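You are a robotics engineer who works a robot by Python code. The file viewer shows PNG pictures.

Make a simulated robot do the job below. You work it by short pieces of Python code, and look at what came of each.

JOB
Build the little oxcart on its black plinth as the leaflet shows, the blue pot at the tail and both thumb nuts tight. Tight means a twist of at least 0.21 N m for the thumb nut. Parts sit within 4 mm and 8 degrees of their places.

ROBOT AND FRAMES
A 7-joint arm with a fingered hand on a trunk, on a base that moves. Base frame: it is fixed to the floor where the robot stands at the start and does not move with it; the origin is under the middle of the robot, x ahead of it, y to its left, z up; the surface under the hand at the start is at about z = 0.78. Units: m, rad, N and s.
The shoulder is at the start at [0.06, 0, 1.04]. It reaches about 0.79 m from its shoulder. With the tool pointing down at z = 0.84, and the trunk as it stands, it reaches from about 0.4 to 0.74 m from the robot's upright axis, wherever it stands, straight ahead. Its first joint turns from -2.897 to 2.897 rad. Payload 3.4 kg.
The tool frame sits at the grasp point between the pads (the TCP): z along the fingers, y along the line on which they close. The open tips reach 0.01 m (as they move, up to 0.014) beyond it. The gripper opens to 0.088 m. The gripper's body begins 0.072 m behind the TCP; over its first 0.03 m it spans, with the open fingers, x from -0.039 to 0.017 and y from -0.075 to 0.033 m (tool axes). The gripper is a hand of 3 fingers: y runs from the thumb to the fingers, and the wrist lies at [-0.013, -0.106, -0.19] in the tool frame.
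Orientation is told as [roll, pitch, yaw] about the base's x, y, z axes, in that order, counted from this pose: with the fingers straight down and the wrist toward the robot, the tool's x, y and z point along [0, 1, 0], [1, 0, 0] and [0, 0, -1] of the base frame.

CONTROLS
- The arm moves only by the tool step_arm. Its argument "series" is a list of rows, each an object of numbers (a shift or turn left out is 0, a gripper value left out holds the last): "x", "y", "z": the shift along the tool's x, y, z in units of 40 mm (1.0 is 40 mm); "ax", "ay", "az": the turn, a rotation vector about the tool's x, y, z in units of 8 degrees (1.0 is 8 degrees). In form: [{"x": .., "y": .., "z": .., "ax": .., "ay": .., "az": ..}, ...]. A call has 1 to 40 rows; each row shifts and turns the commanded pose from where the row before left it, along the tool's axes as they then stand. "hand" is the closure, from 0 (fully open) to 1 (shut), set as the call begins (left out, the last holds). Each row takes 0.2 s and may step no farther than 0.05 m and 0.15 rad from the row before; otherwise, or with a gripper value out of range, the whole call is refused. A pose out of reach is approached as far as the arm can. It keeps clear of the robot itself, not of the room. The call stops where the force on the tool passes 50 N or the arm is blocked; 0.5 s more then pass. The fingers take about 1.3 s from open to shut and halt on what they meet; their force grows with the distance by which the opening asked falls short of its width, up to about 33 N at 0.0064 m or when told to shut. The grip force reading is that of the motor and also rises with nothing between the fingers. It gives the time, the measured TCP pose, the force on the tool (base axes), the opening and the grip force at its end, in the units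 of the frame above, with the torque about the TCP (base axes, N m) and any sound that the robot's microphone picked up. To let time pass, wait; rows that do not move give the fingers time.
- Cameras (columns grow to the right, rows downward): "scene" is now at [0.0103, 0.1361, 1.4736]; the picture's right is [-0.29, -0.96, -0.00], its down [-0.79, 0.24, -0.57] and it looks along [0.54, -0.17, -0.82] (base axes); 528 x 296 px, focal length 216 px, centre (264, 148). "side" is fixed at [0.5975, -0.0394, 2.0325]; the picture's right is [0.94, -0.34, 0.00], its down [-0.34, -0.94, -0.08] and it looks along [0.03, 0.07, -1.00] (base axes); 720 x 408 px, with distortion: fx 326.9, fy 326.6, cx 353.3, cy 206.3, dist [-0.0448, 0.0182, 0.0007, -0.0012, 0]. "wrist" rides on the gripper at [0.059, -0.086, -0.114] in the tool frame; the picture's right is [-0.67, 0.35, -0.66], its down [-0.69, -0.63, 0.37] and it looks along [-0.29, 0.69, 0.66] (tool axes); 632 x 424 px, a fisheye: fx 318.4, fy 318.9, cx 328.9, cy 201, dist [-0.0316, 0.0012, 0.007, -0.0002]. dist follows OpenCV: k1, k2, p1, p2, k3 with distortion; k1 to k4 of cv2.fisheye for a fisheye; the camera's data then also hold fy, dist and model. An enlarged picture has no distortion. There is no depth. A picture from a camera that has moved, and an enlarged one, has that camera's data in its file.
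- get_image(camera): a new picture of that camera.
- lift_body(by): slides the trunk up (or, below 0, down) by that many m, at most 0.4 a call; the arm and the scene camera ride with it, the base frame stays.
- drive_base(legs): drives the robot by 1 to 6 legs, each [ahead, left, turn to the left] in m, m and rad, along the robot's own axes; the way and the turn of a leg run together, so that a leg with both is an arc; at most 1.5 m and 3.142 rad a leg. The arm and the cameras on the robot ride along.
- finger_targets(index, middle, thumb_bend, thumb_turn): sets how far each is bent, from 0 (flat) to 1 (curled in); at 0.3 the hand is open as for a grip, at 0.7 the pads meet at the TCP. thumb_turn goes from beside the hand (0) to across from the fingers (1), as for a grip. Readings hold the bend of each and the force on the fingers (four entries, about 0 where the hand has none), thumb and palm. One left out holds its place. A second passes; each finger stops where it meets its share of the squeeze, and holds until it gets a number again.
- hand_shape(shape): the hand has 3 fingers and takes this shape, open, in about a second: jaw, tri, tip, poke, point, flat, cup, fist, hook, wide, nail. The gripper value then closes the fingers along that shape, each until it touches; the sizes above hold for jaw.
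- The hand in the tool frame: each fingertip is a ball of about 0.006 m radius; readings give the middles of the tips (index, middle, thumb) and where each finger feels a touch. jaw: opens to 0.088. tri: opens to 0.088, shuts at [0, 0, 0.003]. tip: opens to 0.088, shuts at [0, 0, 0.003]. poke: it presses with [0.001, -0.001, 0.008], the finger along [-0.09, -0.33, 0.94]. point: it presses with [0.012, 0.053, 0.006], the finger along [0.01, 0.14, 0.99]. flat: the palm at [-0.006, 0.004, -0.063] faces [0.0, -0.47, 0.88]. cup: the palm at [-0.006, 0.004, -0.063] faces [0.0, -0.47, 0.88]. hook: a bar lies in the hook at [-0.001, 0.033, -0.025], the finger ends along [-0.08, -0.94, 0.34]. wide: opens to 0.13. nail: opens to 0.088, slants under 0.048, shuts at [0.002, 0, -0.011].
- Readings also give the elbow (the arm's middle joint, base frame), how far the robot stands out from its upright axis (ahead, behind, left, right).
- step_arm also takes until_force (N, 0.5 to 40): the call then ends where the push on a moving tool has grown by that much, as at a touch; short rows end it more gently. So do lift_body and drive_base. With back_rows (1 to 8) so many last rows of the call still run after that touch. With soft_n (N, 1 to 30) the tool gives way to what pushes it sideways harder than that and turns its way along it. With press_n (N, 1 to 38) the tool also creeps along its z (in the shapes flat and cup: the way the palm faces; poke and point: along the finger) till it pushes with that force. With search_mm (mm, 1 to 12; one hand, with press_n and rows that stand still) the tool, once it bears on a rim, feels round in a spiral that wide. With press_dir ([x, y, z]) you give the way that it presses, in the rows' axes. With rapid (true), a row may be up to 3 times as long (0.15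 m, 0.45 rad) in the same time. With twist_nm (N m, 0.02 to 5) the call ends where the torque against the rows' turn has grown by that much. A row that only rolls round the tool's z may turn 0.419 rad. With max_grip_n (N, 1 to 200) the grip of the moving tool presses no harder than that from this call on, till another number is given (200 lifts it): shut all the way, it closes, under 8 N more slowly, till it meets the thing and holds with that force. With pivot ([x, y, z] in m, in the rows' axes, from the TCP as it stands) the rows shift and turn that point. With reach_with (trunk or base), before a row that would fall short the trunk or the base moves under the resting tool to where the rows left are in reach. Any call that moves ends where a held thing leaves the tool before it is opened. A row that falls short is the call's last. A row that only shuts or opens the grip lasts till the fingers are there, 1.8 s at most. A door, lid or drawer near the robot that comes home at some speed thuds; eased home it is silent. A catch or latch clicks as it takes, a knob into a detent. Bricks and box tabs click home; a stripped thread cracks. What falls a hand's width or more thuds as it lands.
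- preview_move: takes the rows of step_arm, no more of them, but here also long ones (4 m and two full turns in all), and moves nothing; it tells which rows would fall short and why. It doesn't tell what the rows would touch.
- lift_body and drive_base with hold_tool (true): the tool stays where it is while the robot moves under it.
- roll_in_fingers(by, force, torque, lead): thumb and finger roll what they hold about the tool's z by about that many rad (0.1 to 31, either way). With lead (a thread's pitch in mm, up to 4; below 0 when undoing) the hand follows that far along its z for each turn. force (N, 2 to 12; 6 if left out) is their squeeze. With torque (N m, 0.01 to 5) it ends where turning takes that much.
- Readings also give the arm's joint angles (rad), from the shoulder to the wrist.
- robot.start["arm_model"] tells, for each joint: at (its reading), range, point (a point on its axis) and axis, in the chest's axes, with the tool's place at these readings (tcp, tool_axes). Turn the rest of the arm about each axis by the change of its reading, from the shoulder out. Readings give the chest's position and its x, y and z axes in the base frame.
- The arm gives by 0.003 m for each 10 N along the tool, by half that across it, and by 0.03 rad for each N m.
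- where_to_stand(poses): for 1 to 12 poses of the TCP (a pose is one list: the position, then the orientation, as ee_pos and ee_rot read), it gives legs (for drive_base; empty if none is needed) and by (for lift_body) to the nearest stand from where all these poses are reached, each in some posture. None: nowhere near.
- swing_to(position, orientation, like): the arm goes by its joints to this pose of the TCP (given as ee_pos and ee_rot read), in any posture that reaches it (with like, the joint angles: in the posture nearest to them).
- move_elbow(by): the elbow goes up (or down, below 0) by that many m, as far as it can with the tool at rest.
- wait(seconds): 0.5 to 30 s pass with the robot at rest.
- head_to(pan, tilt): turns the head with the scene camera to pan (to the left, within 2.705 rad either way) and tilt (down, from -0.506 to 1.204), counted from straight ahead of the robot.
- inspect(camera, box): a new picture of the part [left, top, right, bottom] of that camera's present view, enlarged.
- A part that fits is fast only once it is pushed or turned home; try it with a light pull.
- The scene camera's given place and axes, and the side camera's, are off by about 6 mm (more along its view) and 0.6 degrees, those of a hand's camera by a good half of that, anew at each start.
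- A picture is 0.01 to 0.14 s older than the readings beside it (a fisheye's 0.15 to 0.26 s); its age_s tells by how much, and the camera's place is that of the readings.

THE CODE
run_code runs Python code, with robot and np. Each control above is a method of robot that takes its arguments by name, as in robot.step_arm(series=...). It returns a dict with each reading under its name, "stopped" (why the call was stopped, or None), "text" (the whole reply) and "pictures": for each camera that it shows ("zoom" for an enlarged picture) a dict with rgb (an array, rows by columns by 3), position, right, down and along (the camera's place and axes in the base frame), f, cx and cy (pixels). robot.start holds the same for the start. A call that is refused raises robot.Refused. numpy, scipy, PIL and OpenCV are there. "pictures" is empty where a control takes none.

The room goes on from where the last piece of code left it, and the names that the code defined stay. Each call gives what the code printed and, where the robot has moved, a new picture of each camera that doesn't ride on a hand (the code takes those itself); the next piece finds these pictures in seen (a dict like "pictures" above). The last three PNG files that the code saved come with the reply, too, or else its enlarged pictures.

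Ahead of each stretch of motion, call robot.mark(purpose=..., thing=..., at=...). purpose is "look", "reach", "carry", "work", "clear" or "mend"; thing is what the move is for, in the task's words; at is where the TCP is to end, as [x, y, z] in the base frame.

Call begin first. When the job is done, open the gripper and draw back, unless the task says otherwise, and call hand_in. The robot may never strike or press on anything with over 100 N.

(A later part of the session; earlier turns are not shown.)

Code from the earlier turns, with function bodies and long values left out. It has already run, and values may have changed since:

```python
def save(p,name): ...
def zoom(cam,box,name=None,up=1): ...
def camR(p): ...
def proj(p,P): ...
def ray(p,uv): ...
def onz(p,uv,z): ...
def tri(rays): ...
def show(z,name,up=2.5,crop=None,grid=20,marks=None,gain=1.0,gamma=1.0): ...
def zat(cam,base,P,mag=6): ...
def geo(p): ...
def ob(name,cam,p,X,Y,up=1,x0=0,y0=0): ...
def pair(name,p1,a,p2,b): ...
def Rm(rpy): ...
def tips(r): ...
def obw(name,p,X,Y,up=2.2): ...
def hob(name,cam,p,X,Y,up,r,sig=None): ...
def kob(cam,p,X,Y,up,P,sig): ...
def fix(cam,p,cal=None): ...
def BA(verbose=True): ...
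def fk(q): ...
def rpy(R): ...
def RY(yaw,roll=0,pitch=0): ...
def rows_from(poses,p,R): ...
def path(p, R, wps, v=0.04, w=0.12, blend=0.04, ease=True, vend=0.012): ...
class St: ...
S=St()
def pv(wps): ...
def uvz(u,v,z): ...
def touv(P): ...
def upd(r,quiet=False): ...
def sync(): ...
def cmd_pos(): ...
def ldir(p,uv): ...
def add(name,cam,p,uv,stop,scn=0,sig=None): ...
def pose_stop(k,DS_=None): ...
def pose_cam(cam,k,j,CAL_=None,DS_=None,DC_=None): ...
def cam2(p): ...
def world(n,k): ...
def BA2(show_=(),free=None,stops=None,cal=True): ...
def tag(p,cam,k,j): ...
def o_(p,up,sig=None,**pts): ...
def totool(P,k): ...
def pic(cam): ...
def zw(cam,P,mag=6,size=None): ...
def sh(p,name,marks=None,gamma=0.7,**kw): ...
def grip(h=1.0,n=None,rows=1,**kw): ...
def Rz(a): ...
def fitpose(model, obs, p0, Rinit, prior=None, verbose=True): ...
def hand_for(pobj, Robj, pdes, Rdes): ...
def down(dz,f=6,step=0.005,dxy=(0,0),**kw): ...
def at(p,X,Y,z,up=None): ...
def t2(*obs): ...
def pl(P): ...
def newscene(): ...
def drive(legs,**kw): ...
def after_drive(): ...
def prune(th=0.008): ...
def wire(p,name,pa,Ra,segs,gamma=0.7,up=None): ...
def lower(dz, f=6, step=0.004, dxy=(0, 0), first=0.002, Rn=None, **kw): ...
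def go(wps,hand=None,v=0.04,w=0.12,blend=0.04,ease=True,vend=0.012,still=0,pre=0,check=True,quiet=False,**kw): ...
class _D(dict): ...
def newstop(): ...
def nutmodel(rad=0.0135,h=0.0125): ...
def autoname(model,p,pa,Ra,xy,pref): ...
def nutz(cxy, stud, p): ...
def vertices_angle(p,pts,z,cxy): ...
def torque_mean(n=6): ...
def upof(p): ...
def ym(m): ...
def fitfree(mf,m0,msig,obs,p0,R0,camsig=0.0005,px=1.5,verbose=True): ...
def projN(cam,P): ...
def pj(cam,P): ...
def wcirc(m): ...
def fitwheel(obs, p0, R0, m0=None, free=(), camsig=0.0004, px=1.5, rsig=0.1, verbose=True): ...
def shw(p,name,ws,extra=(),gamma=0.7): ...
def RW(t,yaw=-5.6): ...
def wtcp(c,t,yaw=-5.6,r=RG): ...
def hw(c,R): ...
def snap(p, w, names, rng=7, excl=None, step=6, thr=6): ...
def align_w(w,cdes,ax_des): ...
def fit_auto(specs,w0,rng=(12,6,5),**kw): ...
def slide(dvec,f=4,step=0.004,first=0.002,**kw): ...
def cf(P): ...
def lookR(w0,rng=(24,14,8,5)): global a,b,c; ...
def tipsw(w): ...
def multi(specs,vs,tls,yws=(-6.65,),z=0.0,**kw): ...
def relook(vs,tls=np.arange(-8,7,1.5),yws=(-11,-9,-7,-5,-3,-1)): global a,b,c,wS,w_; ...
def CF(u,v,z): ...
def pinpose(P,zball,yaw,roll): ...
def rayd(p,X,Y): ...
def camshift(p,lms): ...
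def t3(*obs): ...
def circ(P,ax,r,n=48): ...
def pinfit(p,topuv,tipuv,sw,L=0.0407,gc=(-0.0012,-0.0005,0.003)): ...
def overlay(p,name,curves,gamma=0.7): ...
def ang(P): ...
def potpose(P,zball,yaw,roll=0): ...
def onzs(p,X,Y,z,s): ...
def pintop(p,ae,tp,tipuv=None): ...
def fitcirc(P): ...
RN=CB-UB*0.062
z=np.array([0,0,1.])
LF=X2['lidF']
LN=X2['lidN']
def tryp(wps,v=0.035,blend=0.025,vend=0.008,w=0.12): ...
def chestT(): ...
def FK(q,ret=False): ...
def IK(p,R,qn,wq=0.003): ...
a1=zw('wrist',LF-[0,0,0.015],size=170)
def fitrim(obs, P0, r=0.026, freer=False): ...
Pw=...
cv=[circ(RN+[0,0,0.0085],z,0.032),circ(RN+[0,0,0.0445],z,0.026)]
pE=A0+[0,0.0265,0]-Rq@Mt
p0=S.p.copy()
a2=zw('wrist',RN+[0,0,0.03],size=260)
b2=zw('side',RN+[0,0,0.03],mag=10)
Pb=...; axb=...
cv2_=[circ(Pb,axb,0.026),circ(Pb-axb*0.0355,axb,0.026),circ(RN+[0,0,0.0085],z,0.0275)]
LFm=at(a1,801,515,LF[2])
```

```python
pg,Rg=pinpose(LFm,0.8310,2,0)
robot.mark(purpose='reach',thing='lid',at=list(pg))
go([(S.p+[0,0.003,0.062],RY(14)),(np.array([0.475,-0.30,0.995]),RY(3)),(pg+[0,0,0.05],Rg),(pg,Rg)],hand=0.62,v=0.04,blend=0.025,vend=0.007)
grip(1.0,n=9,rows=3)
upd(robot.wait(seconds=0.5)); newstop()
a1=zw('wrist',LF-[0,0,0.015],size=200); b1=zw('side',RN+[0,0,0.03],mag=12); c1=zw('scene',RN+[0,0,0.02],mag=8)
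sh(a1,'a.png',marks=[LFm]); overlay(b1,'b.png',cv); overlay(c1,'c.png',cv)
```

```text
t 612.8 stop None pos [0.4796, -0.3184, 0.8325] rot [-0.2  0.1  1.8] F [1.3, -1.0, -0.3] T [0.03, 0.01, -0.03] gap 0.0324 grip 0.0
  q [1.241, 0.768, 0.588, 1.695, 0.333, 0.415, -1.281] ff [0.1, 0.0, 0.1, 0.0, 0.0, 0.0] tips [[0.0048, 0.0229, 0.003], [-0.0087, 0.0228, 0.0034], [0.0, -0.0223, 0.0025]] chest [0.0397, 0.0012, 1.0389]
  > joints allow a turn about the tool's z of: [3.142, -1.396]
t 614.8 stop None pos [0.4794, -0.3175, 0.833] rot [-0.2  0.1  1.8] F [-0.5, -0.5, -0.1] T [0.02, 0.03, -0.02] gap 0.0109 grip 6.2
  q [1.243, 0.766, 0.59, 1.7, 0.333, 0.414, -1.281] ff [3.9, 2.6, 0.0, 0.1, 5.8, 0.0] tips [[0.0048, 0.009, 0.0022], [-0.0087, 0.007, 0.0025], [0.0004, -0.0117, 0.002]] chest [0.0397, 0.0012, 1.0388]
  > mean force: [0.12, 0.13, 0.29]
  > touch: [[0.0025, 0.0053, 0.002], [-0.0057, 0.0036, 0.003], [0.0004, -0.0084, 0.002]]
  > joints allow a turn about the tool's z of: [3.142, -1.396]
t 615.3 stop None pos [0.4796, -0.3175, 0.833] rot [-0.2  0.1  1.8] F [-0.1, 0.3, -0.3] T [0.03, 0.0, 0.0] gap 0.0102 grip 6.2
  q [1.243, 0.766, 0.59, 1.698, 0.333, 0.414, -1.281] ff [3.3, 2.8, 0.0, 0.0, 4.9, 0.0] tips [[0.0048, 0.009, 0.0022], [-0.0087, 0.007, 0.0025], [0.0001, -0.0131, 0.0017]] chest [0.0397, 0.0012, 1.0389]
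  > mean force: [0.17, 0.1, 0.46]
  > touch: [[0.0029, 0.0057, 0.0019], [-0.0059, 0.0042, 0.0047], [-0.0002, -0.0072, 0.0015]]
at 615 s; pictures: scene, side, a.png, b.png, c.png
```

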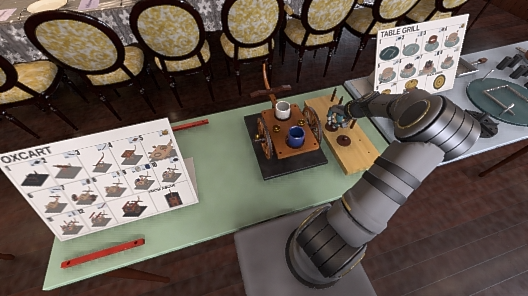

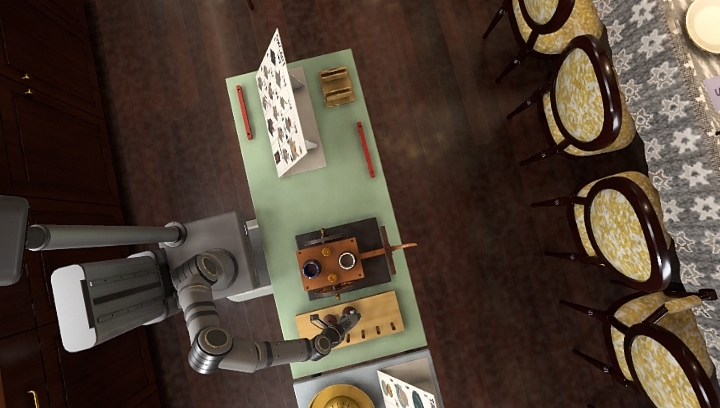

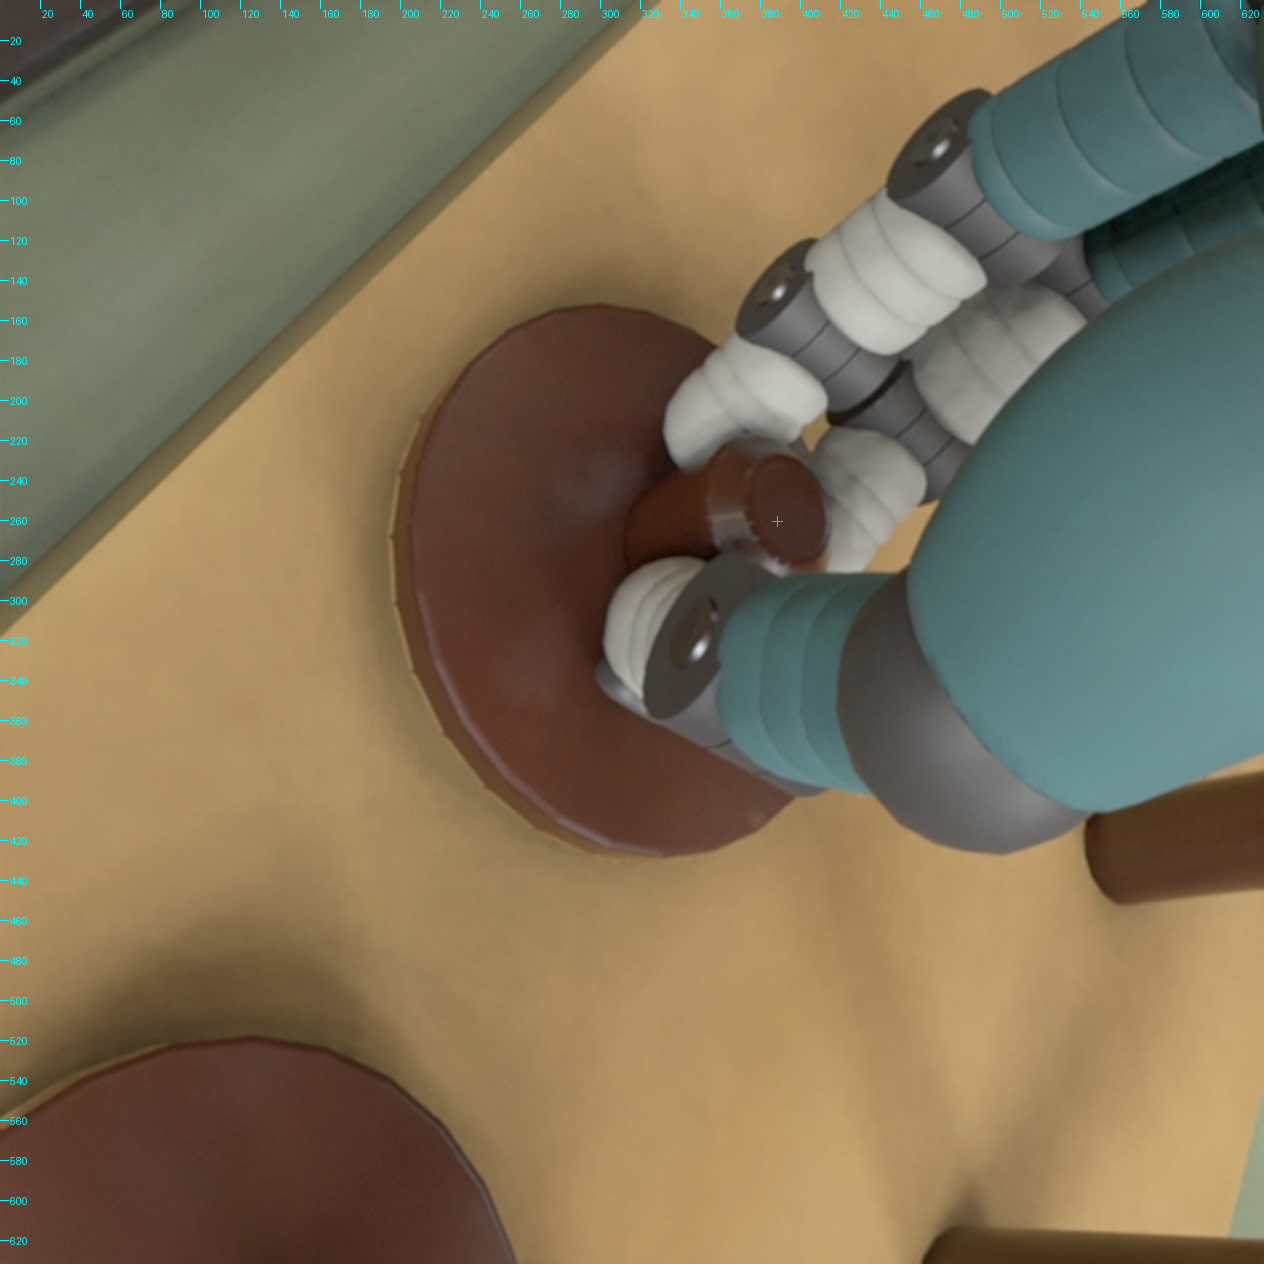

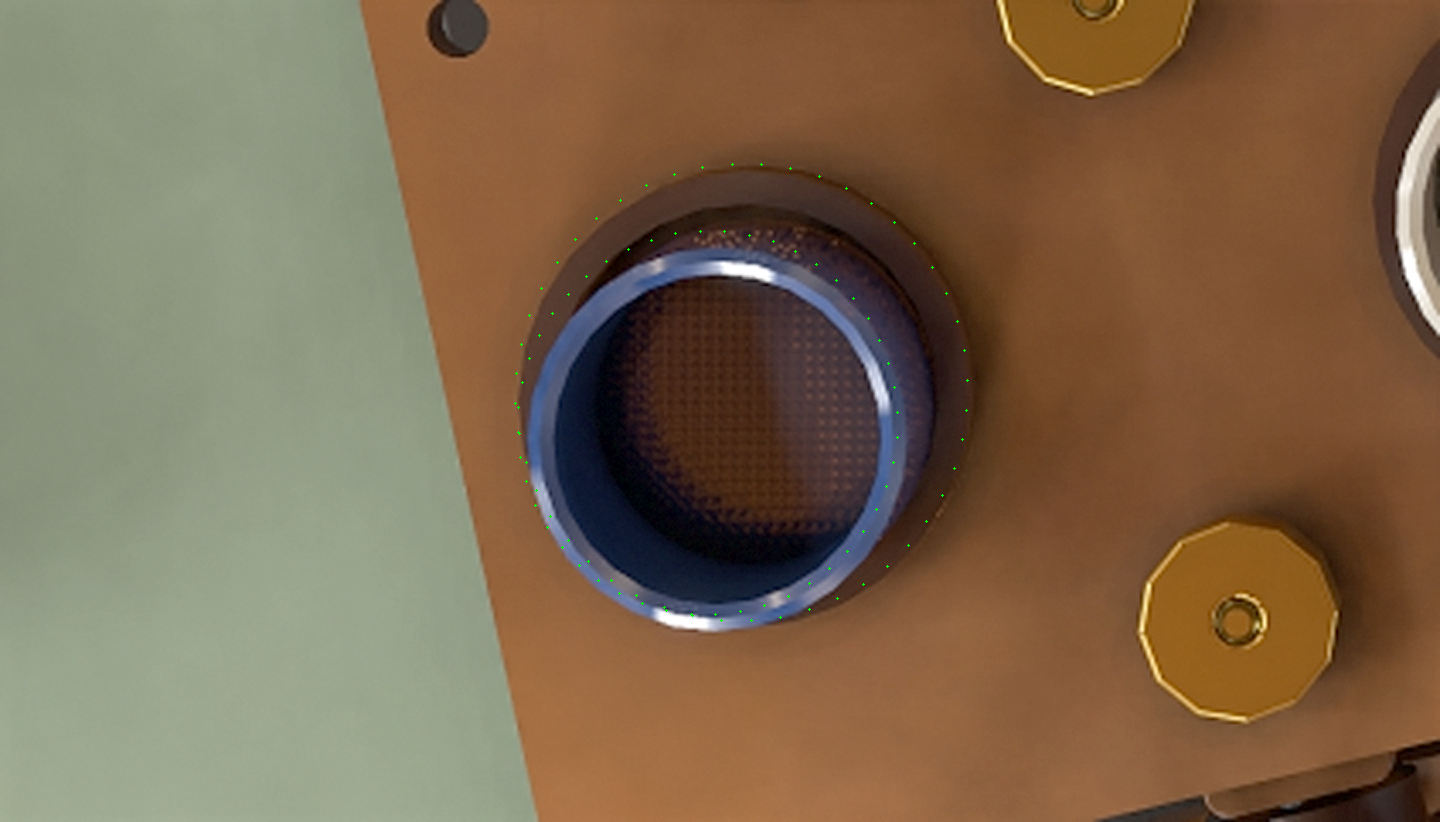

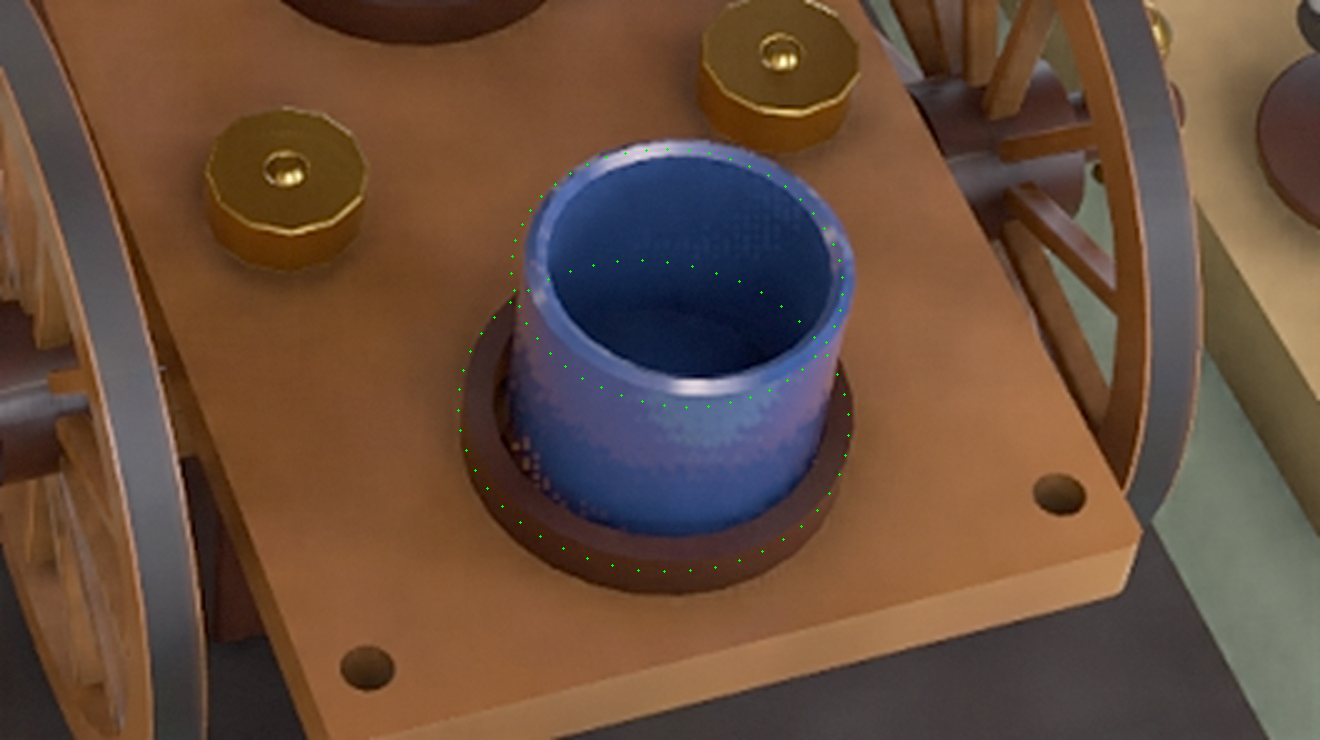

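```python
Pb,axb=fitrim([(b1,[(528,440),(718,250),(907,440),(718,631),(584,306),(852,306),(584,574),(852,574)]),
 (c1,[(524,255),(678,139),(854,270),(705,395),(570,170),(800,180),(580,345),(815,352)])],RN+[0,0,0.0435],freer=True)
ph,Rh=pinpose(Pw,0.9795,-3,0)
robot.mark(purpose='carry',thing='lid',at=list(ph-[0,0,0.014]))
go([(S.p+[0,0,0.05],None),(np.array([0.495,-0.29,1.005]),RY(0)),(ph+[-0.005,-0.02,0.028],Rh),(ph,Rh)],v=0.035,blend=0.025,vend=0.007)
upd(robot.wait(seconds=0.5)); newstop()
a3=zw('wrist',Pw+[0,0,0.01],size=220); b3=zw('side',Pw+[0,0,0.01],mag=12); c3=zw('scene',Pw+[0,0,0.01],mag=9)
def lidcv(P,h): # P: pot rim, h: plug foot above the rim
    return [circ(P,z,0.026),circ(P+[0,0,h+0.0105],z,0.027),circ(P+[0,0,h+0.030],z,0.0048)]
cl=lidcv(Pw,0.008); overlay(a3,'a.png',cl); overlay(b3,'b.png',cl); overlay(c3,'c.png',cl)
```

```text
off mm [ 0.7 -2.7  2. ] tilt deg [-0.2 -2.1] r 25.83 rms 0.29
t 618.9 stop None pos [0.5434, -0.1223, 0.9817] rot [-0.1 -0.1 -3. ] F [0.4, 0.3, -0.1] T [0.0, 0.01, 0.01] gap 0.0094 grip 6.3
  q [0.819, 0.176, 0.604, 1.929, 0.175, 0.45, -0.428] ff [3.4, 2.6, 0.1, 0.0, 4.8, 0.0] tips [[0.0048, 0.009, 0.0022], [-0.0087, 0.007, 0.0025], [-0.0008, -0.0121, 0.0022]] chest [0.0394, 0.0006, 1.0381]
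  > touch: [[0.0027, 0.0065, 0.0028], [-0.006, 0.0049, 0.0035], [-0.0004, -0.0081, 0.0025]]
  > joints allow a turn about the tool's z of: [0.175, -2.094]
t 619.4 stop None pos [0.5435, -0.1224, 0.9818] rot [-0.1 -0.1 -3. ] F [0.1, -0.5, -0.1] T [-0.03, 0.03, 0.0] gap 0.0094 grip 5.8
  q [0.819, 0.176, 0.604, 1.929, 0.173, 0.45, -0.428] ff [3.4, 2.6, 0.0, 0.0, 4.8, 0.0] tips [[0.0048, 0.009, 0.0022], [-0.0087, 0.007, 0.0025], [-0.0008, -0.0121, 0.0022]] chest [0.0394, 0.0006, 1.0381]
  > mean force: [0.17, -0.21, -0.02]
  > touch: [[0.0027, 0.0061, 0.0029], [-0.0059, 0.005, 0.0037], [-0.0004, -0.0088, 0.0014]]
at 619 s; pictures: scene, side, a.png, b.png, c.png
```

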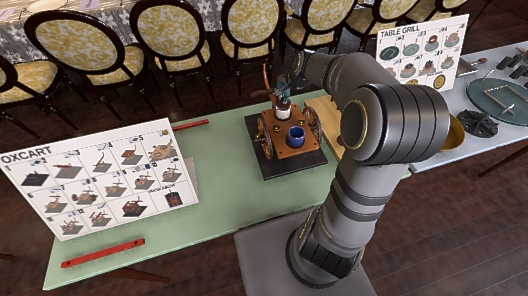

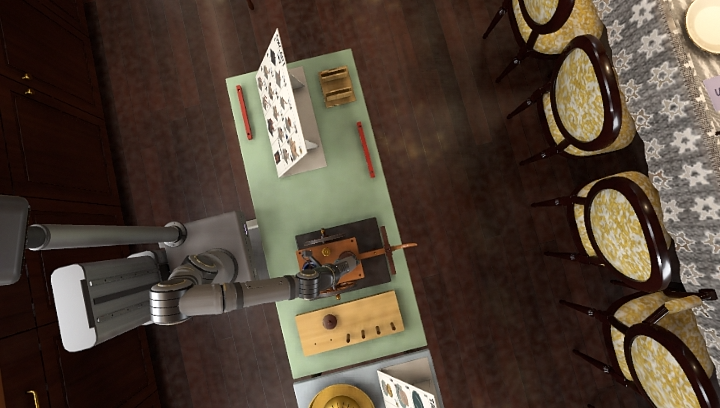

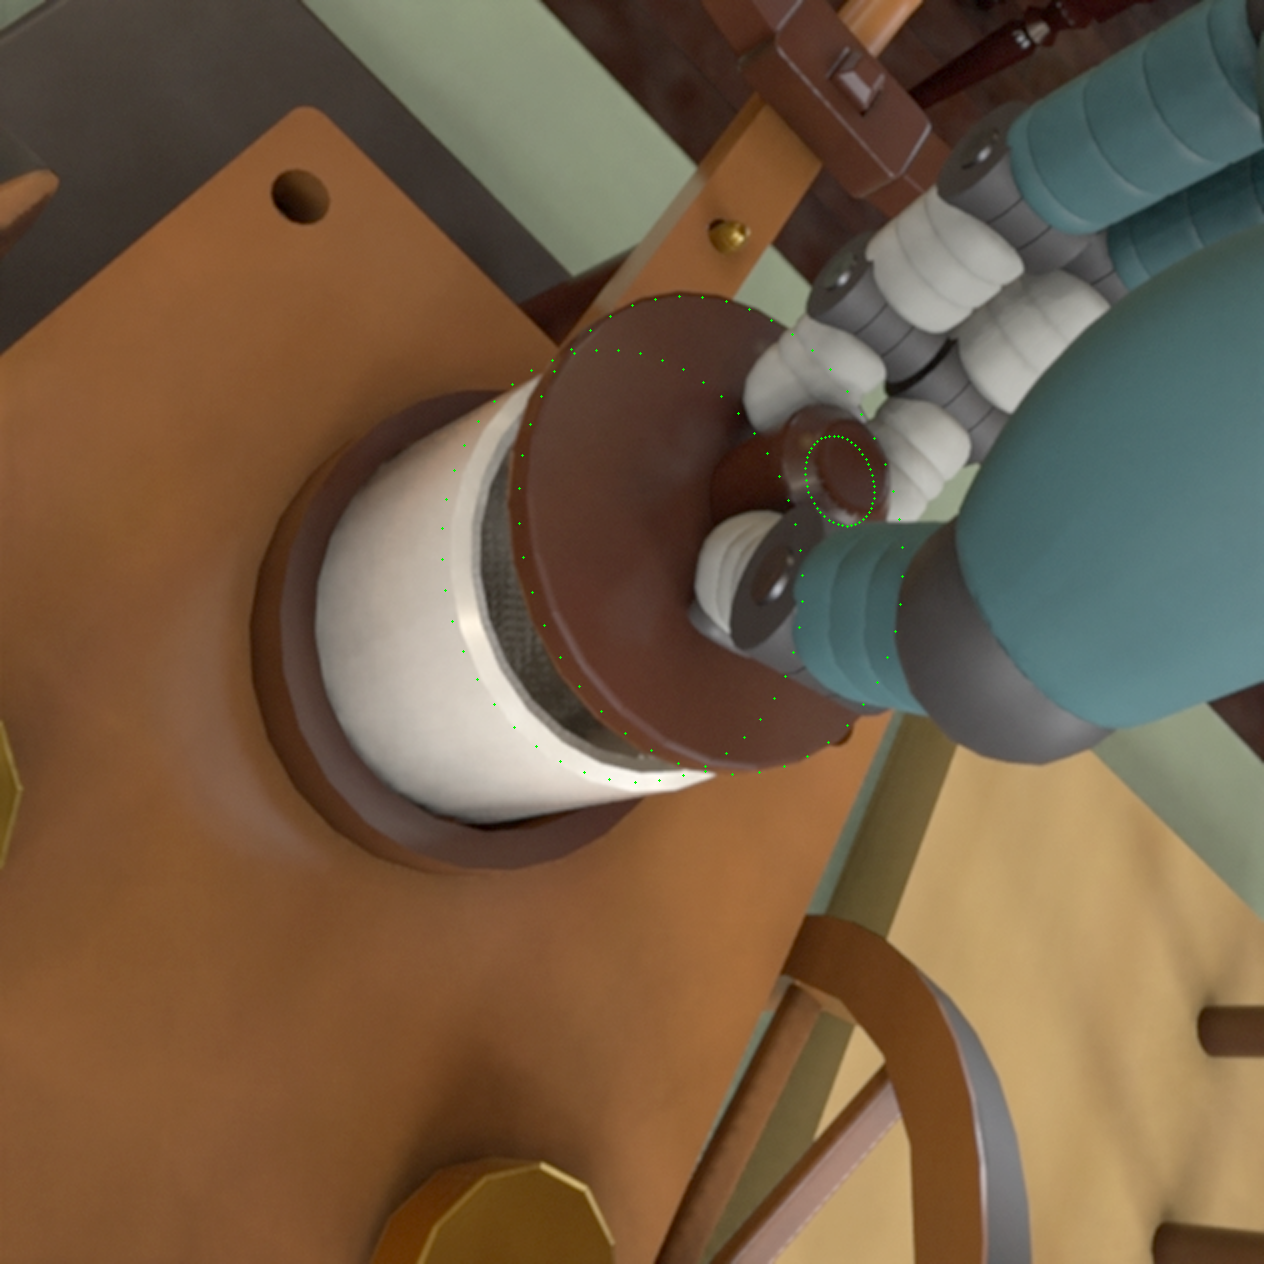

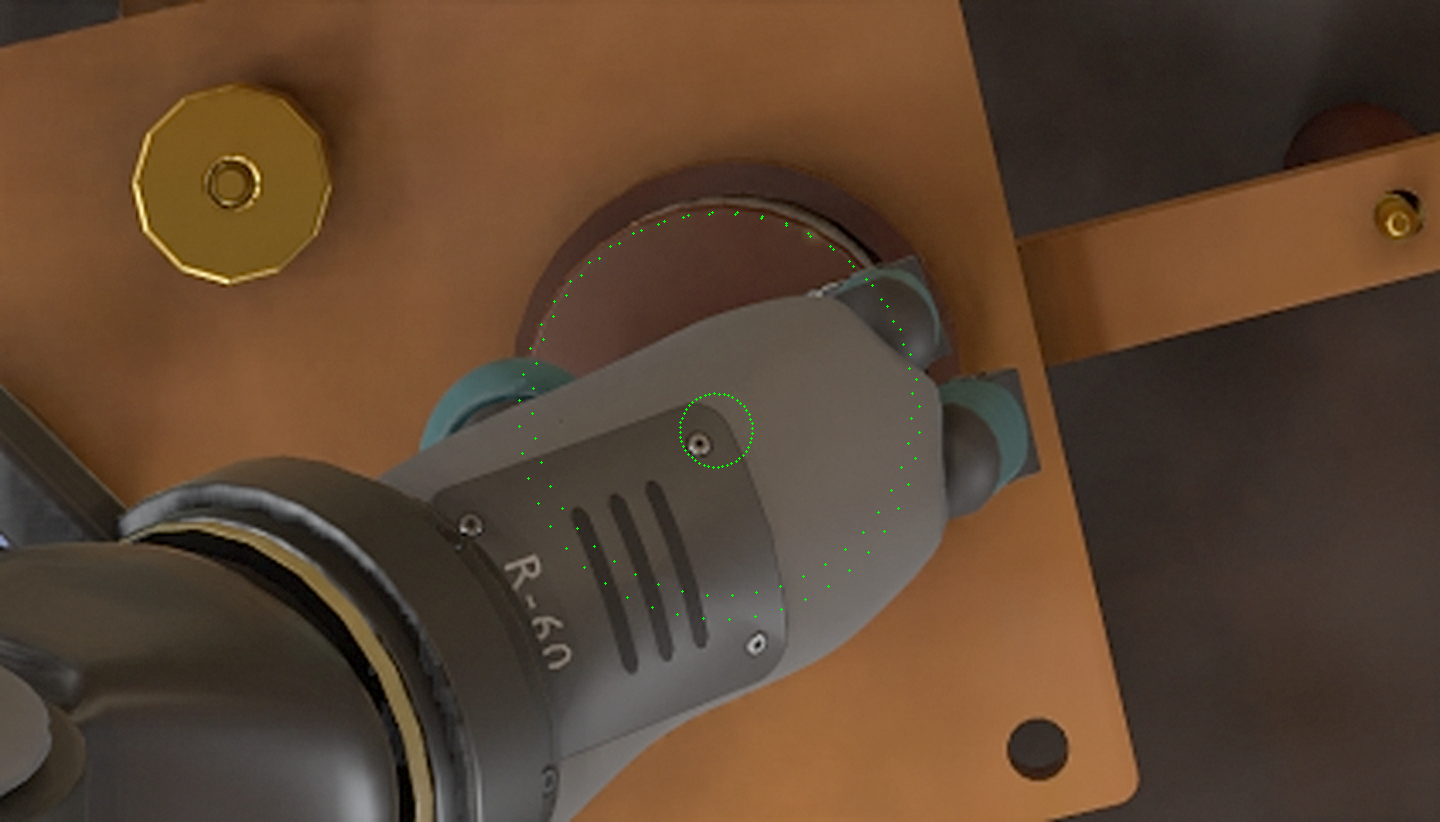

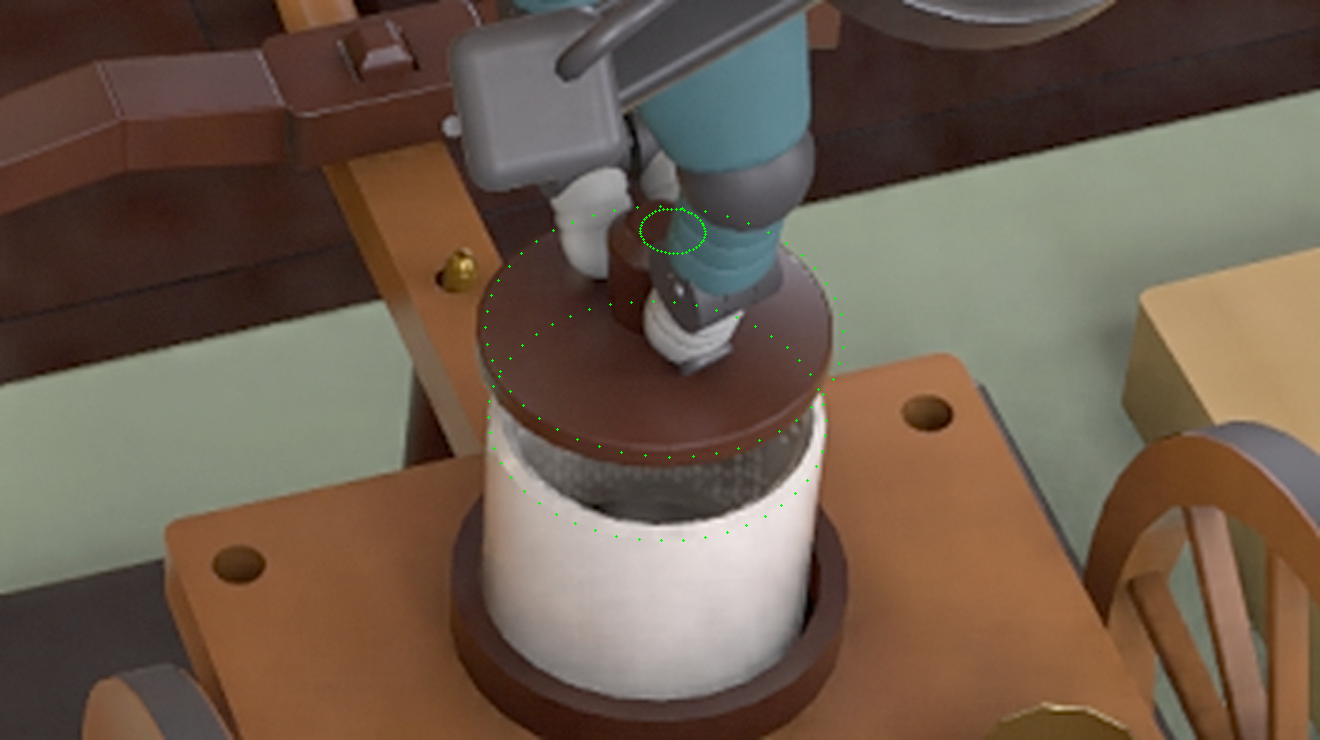

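```python
r=lower(0.018,f=2.5,step=0.003,dxy=(-0.0009,-0.0009))
upd(robot.wait(seconds=0.5)); newstop()
a3=zw('wrist',Pw+[0,0,0.005],size=220); c3=zw('scene',Pw+[0,0,0.005],mag=9)
cl=lidcv(Pw,-0.006); overlay(a3,'a.png',cl); overlay(c3,'c.png',cl)
```

```text
t 621.6 stop stopped in row 7: the force on the tool changed by as much as was asked; the commanded pose now lies on the row's line, as far along as the tool got pos [0.5415, -0.1237, 0.967] rot [-0.2 -0.2 -3. ] F [0.0, 0.0, 1.4] T [0.01, -0.03, 0.01] gap 0.0094 grip 7.5
  q [0.819, 0.199, 0.6, 1.957, 0.173, 0.401, -0.443] ff [3.8, 3.9, 0.0, 0.0, 5.6, 0.0] tips [[0.0048, 0.009, 0.0022], [-0.0087, 0.007, 0.0025], [-0.0007, -0.0128, 0.0021]] chest [0.0394, 0.0006, 1.038]
  > touch: [[0.0022, 0.0042, 0.0035], [-0.006, 0.0037, 0.0045], [-0.001, -0.0077, 0.0022]]
  > joints allow a turn about the tool's z of: [0.0, -2.269]
  > stopped in row 7: the force on the tool changed by as much as was asked; the commanded pose now lies on the row's line, as far along as the tool got
cmd [ 0.5415 -0.125   0.9654] [-9.8331  3.08   12.685 ]
t 622.1 stop None pos [0.5415, -0.1237, 0.967] rot [-0.1 -0.2 -3. ] F [0.1, 0.1, 0.7] T [-0.01, 0.0, -0.03] gap 0.0094 grip 7.5
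  q [0.819, 0.199, 0.6, 1.957, 0.173, 0.401, -0.443] ff [3.8, 3.8, 0.0, 0.1, 5.3, 0.0] tips [[0.0048, 0.009, 0.0022], [-0.0087, 0.007, 0.0025], [-0.0007, -0.0128, 0.0021]] chest [0.0394, 0.0006, 1.0381]
  > mean force: [0.29, -0.02, 1.38]
  > touch: [[0.003, 0.0052, 0.0033], [-0.0069, 0.0043, 0.0054], [-0.0007, -0.0073, 0.0027]]
at 622 s; pictures: scene, side, a.png, c.png
```

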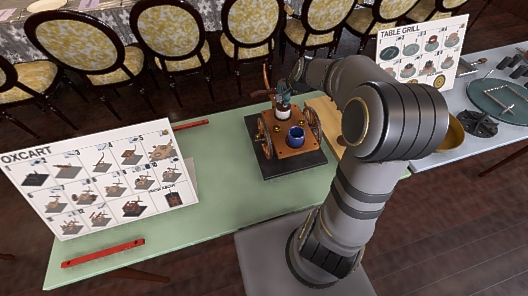

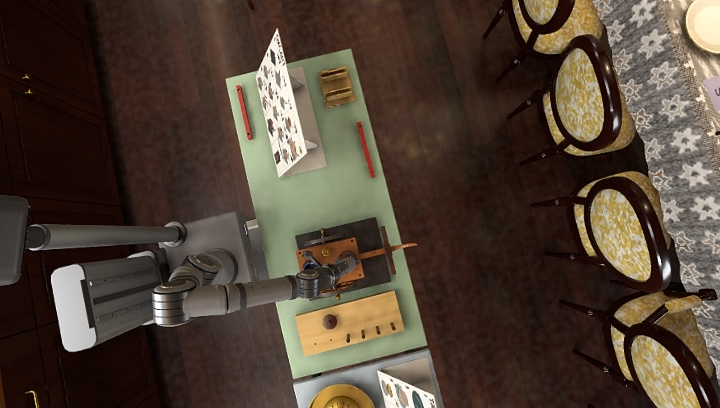

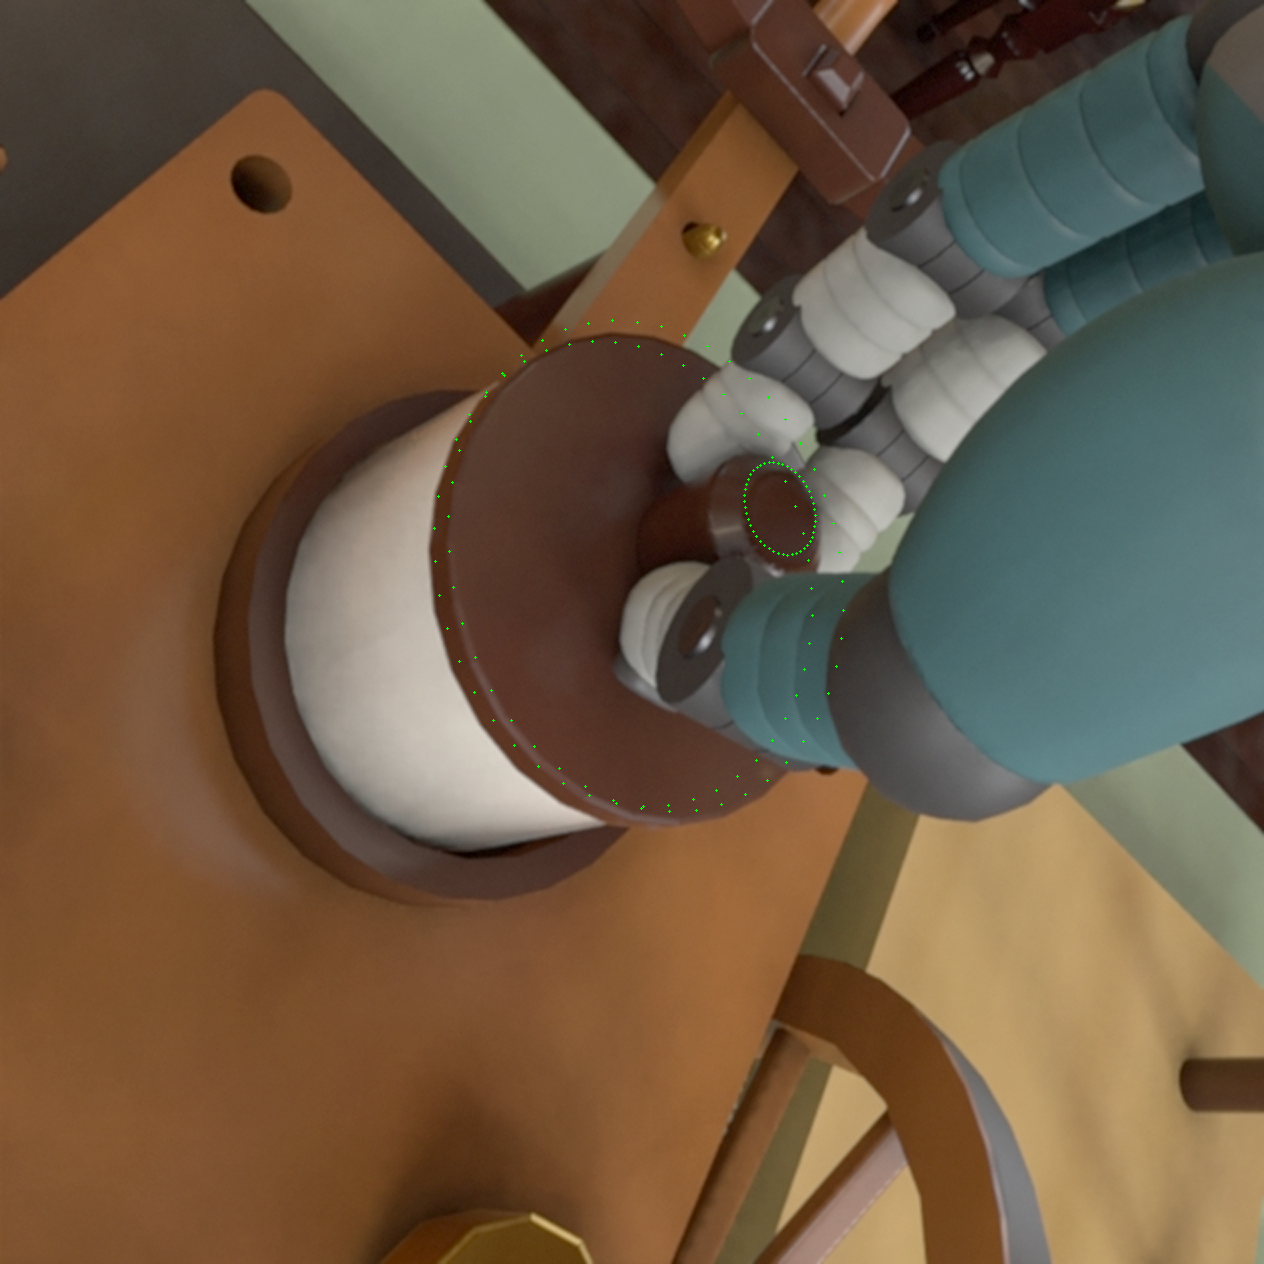

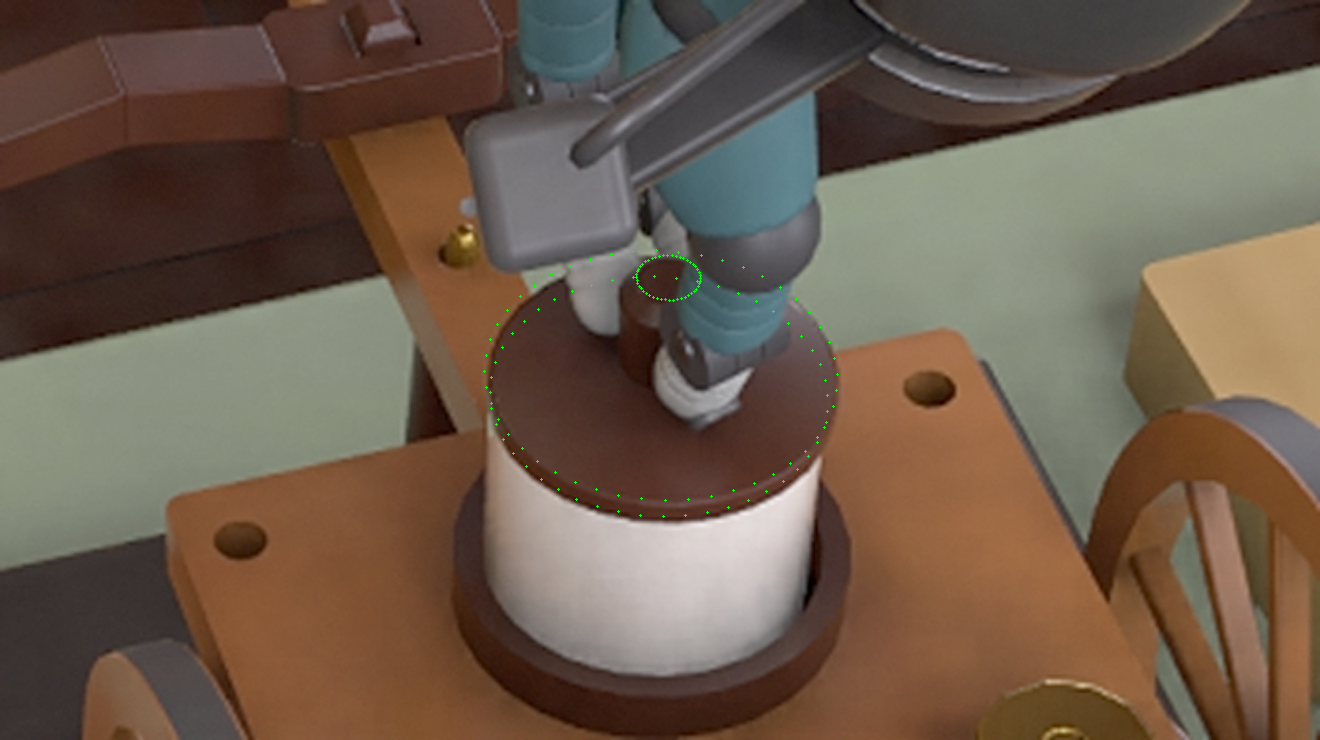

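```python
robot.mark(purpose='clear',thing='lid',at=list(S.p+[0,0,0.03]))
grip(0.62,rows=1)
LNm=LN+[0.0012,-0.0012,0]
pg,Rg=pinpose(LNm,0.8310,0,0)
robot.mark(purpose='reach',thing='lid',at=list(pg))
go([(S.p+[0,0,0.033],None),(np.array([0.425,-0.30,0.99]),RY(0)),(pg+[0,0,0.05],Rg),(pg,Rg)],v=0.04,blend=0.02,vend=0.007)
upd(robot.wait(seconds=0.5)); newstop()
a1=zw('wrist',LN-[0,0,0.015],size=200); c1=zw('scene',Pw+[0,0,0.005],mag=9)
sh(a1,'a.png',marks=[LNm]); overlay(c1,'c.png',cl)
```

```text
t 623.5 stop None pos [0.5414, -0.1236, 0.9667] rot [-0.1 -0.1 -3. ] F [0.2, -1.0, 0.5] T [0.01, 0.06, 0.0] gap 0.0342 grip 0.0
  q [0.819, 0.201, 0.6, 1.957, 0.173, 0.401, -0.443] ff [0.0, 0.0, 0.0, 0.1, 0.0, 0.0] tips [[0.0051, 0.0224, 0.0026], [-0.0099, 0.0228, 0.0034], [0.0, -0.0239, 0.0021]] chest [0.0394, 0.0006, 1.0381]
  > mean force: [0.1, 0.01, 0.42]
  > joints allow a turn about the tool's z of: [0.0, -2.269]
t 626.8 stop None pos [0.4036, -0.3227, 0.834] rot [-0.1  0.  -0.1] F [0.1, 0.1, -0.3] T [-0.02, 0.02, 0.0] gap 0.0342 grip 0.1
  q [1.374, 0.602, 0.508, 1.922, 0.693, 0.449, -1.679] ff [0.0, 0.0, 0.1, 0.0, 0.0, 0.0] tips [[0.0051, 0.0224, 0.0026], [-0.0099, 0.0228, 0.0034], [0.0, -0.0239, 0.0021]] chest [0.0392, 0.0002, 1.0379]
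  > joints allow a turn about the tool's z of: [6.283, -2.618]
t 627.3 stop None pos [0.4034, -0.3227, 0.8336] rot [ 0.   0.  -0.1] F [0.2, 1.2, 0.3] T [-0.01, 0.02, -0.03] gap 0.0342 grip 0.0
  q [1.375, 0.604, 0.508, 1.922, 0.693, 0.449, -1.679] ff [0.0, 0.1, 0.0, 0.0, 0.0, 0.1] tips [[0.0051, 0.0224, 0.0026], [-0.0099, 0.0228, 0.0034], [0.0, -0.0239, 0.0021]] chest [0.0397, 0.0005, 1.0399]
  > mean force: [-0.19, -0.08, -0.17]
at 627 s; pictures: scene, side, a.png, c.png
```

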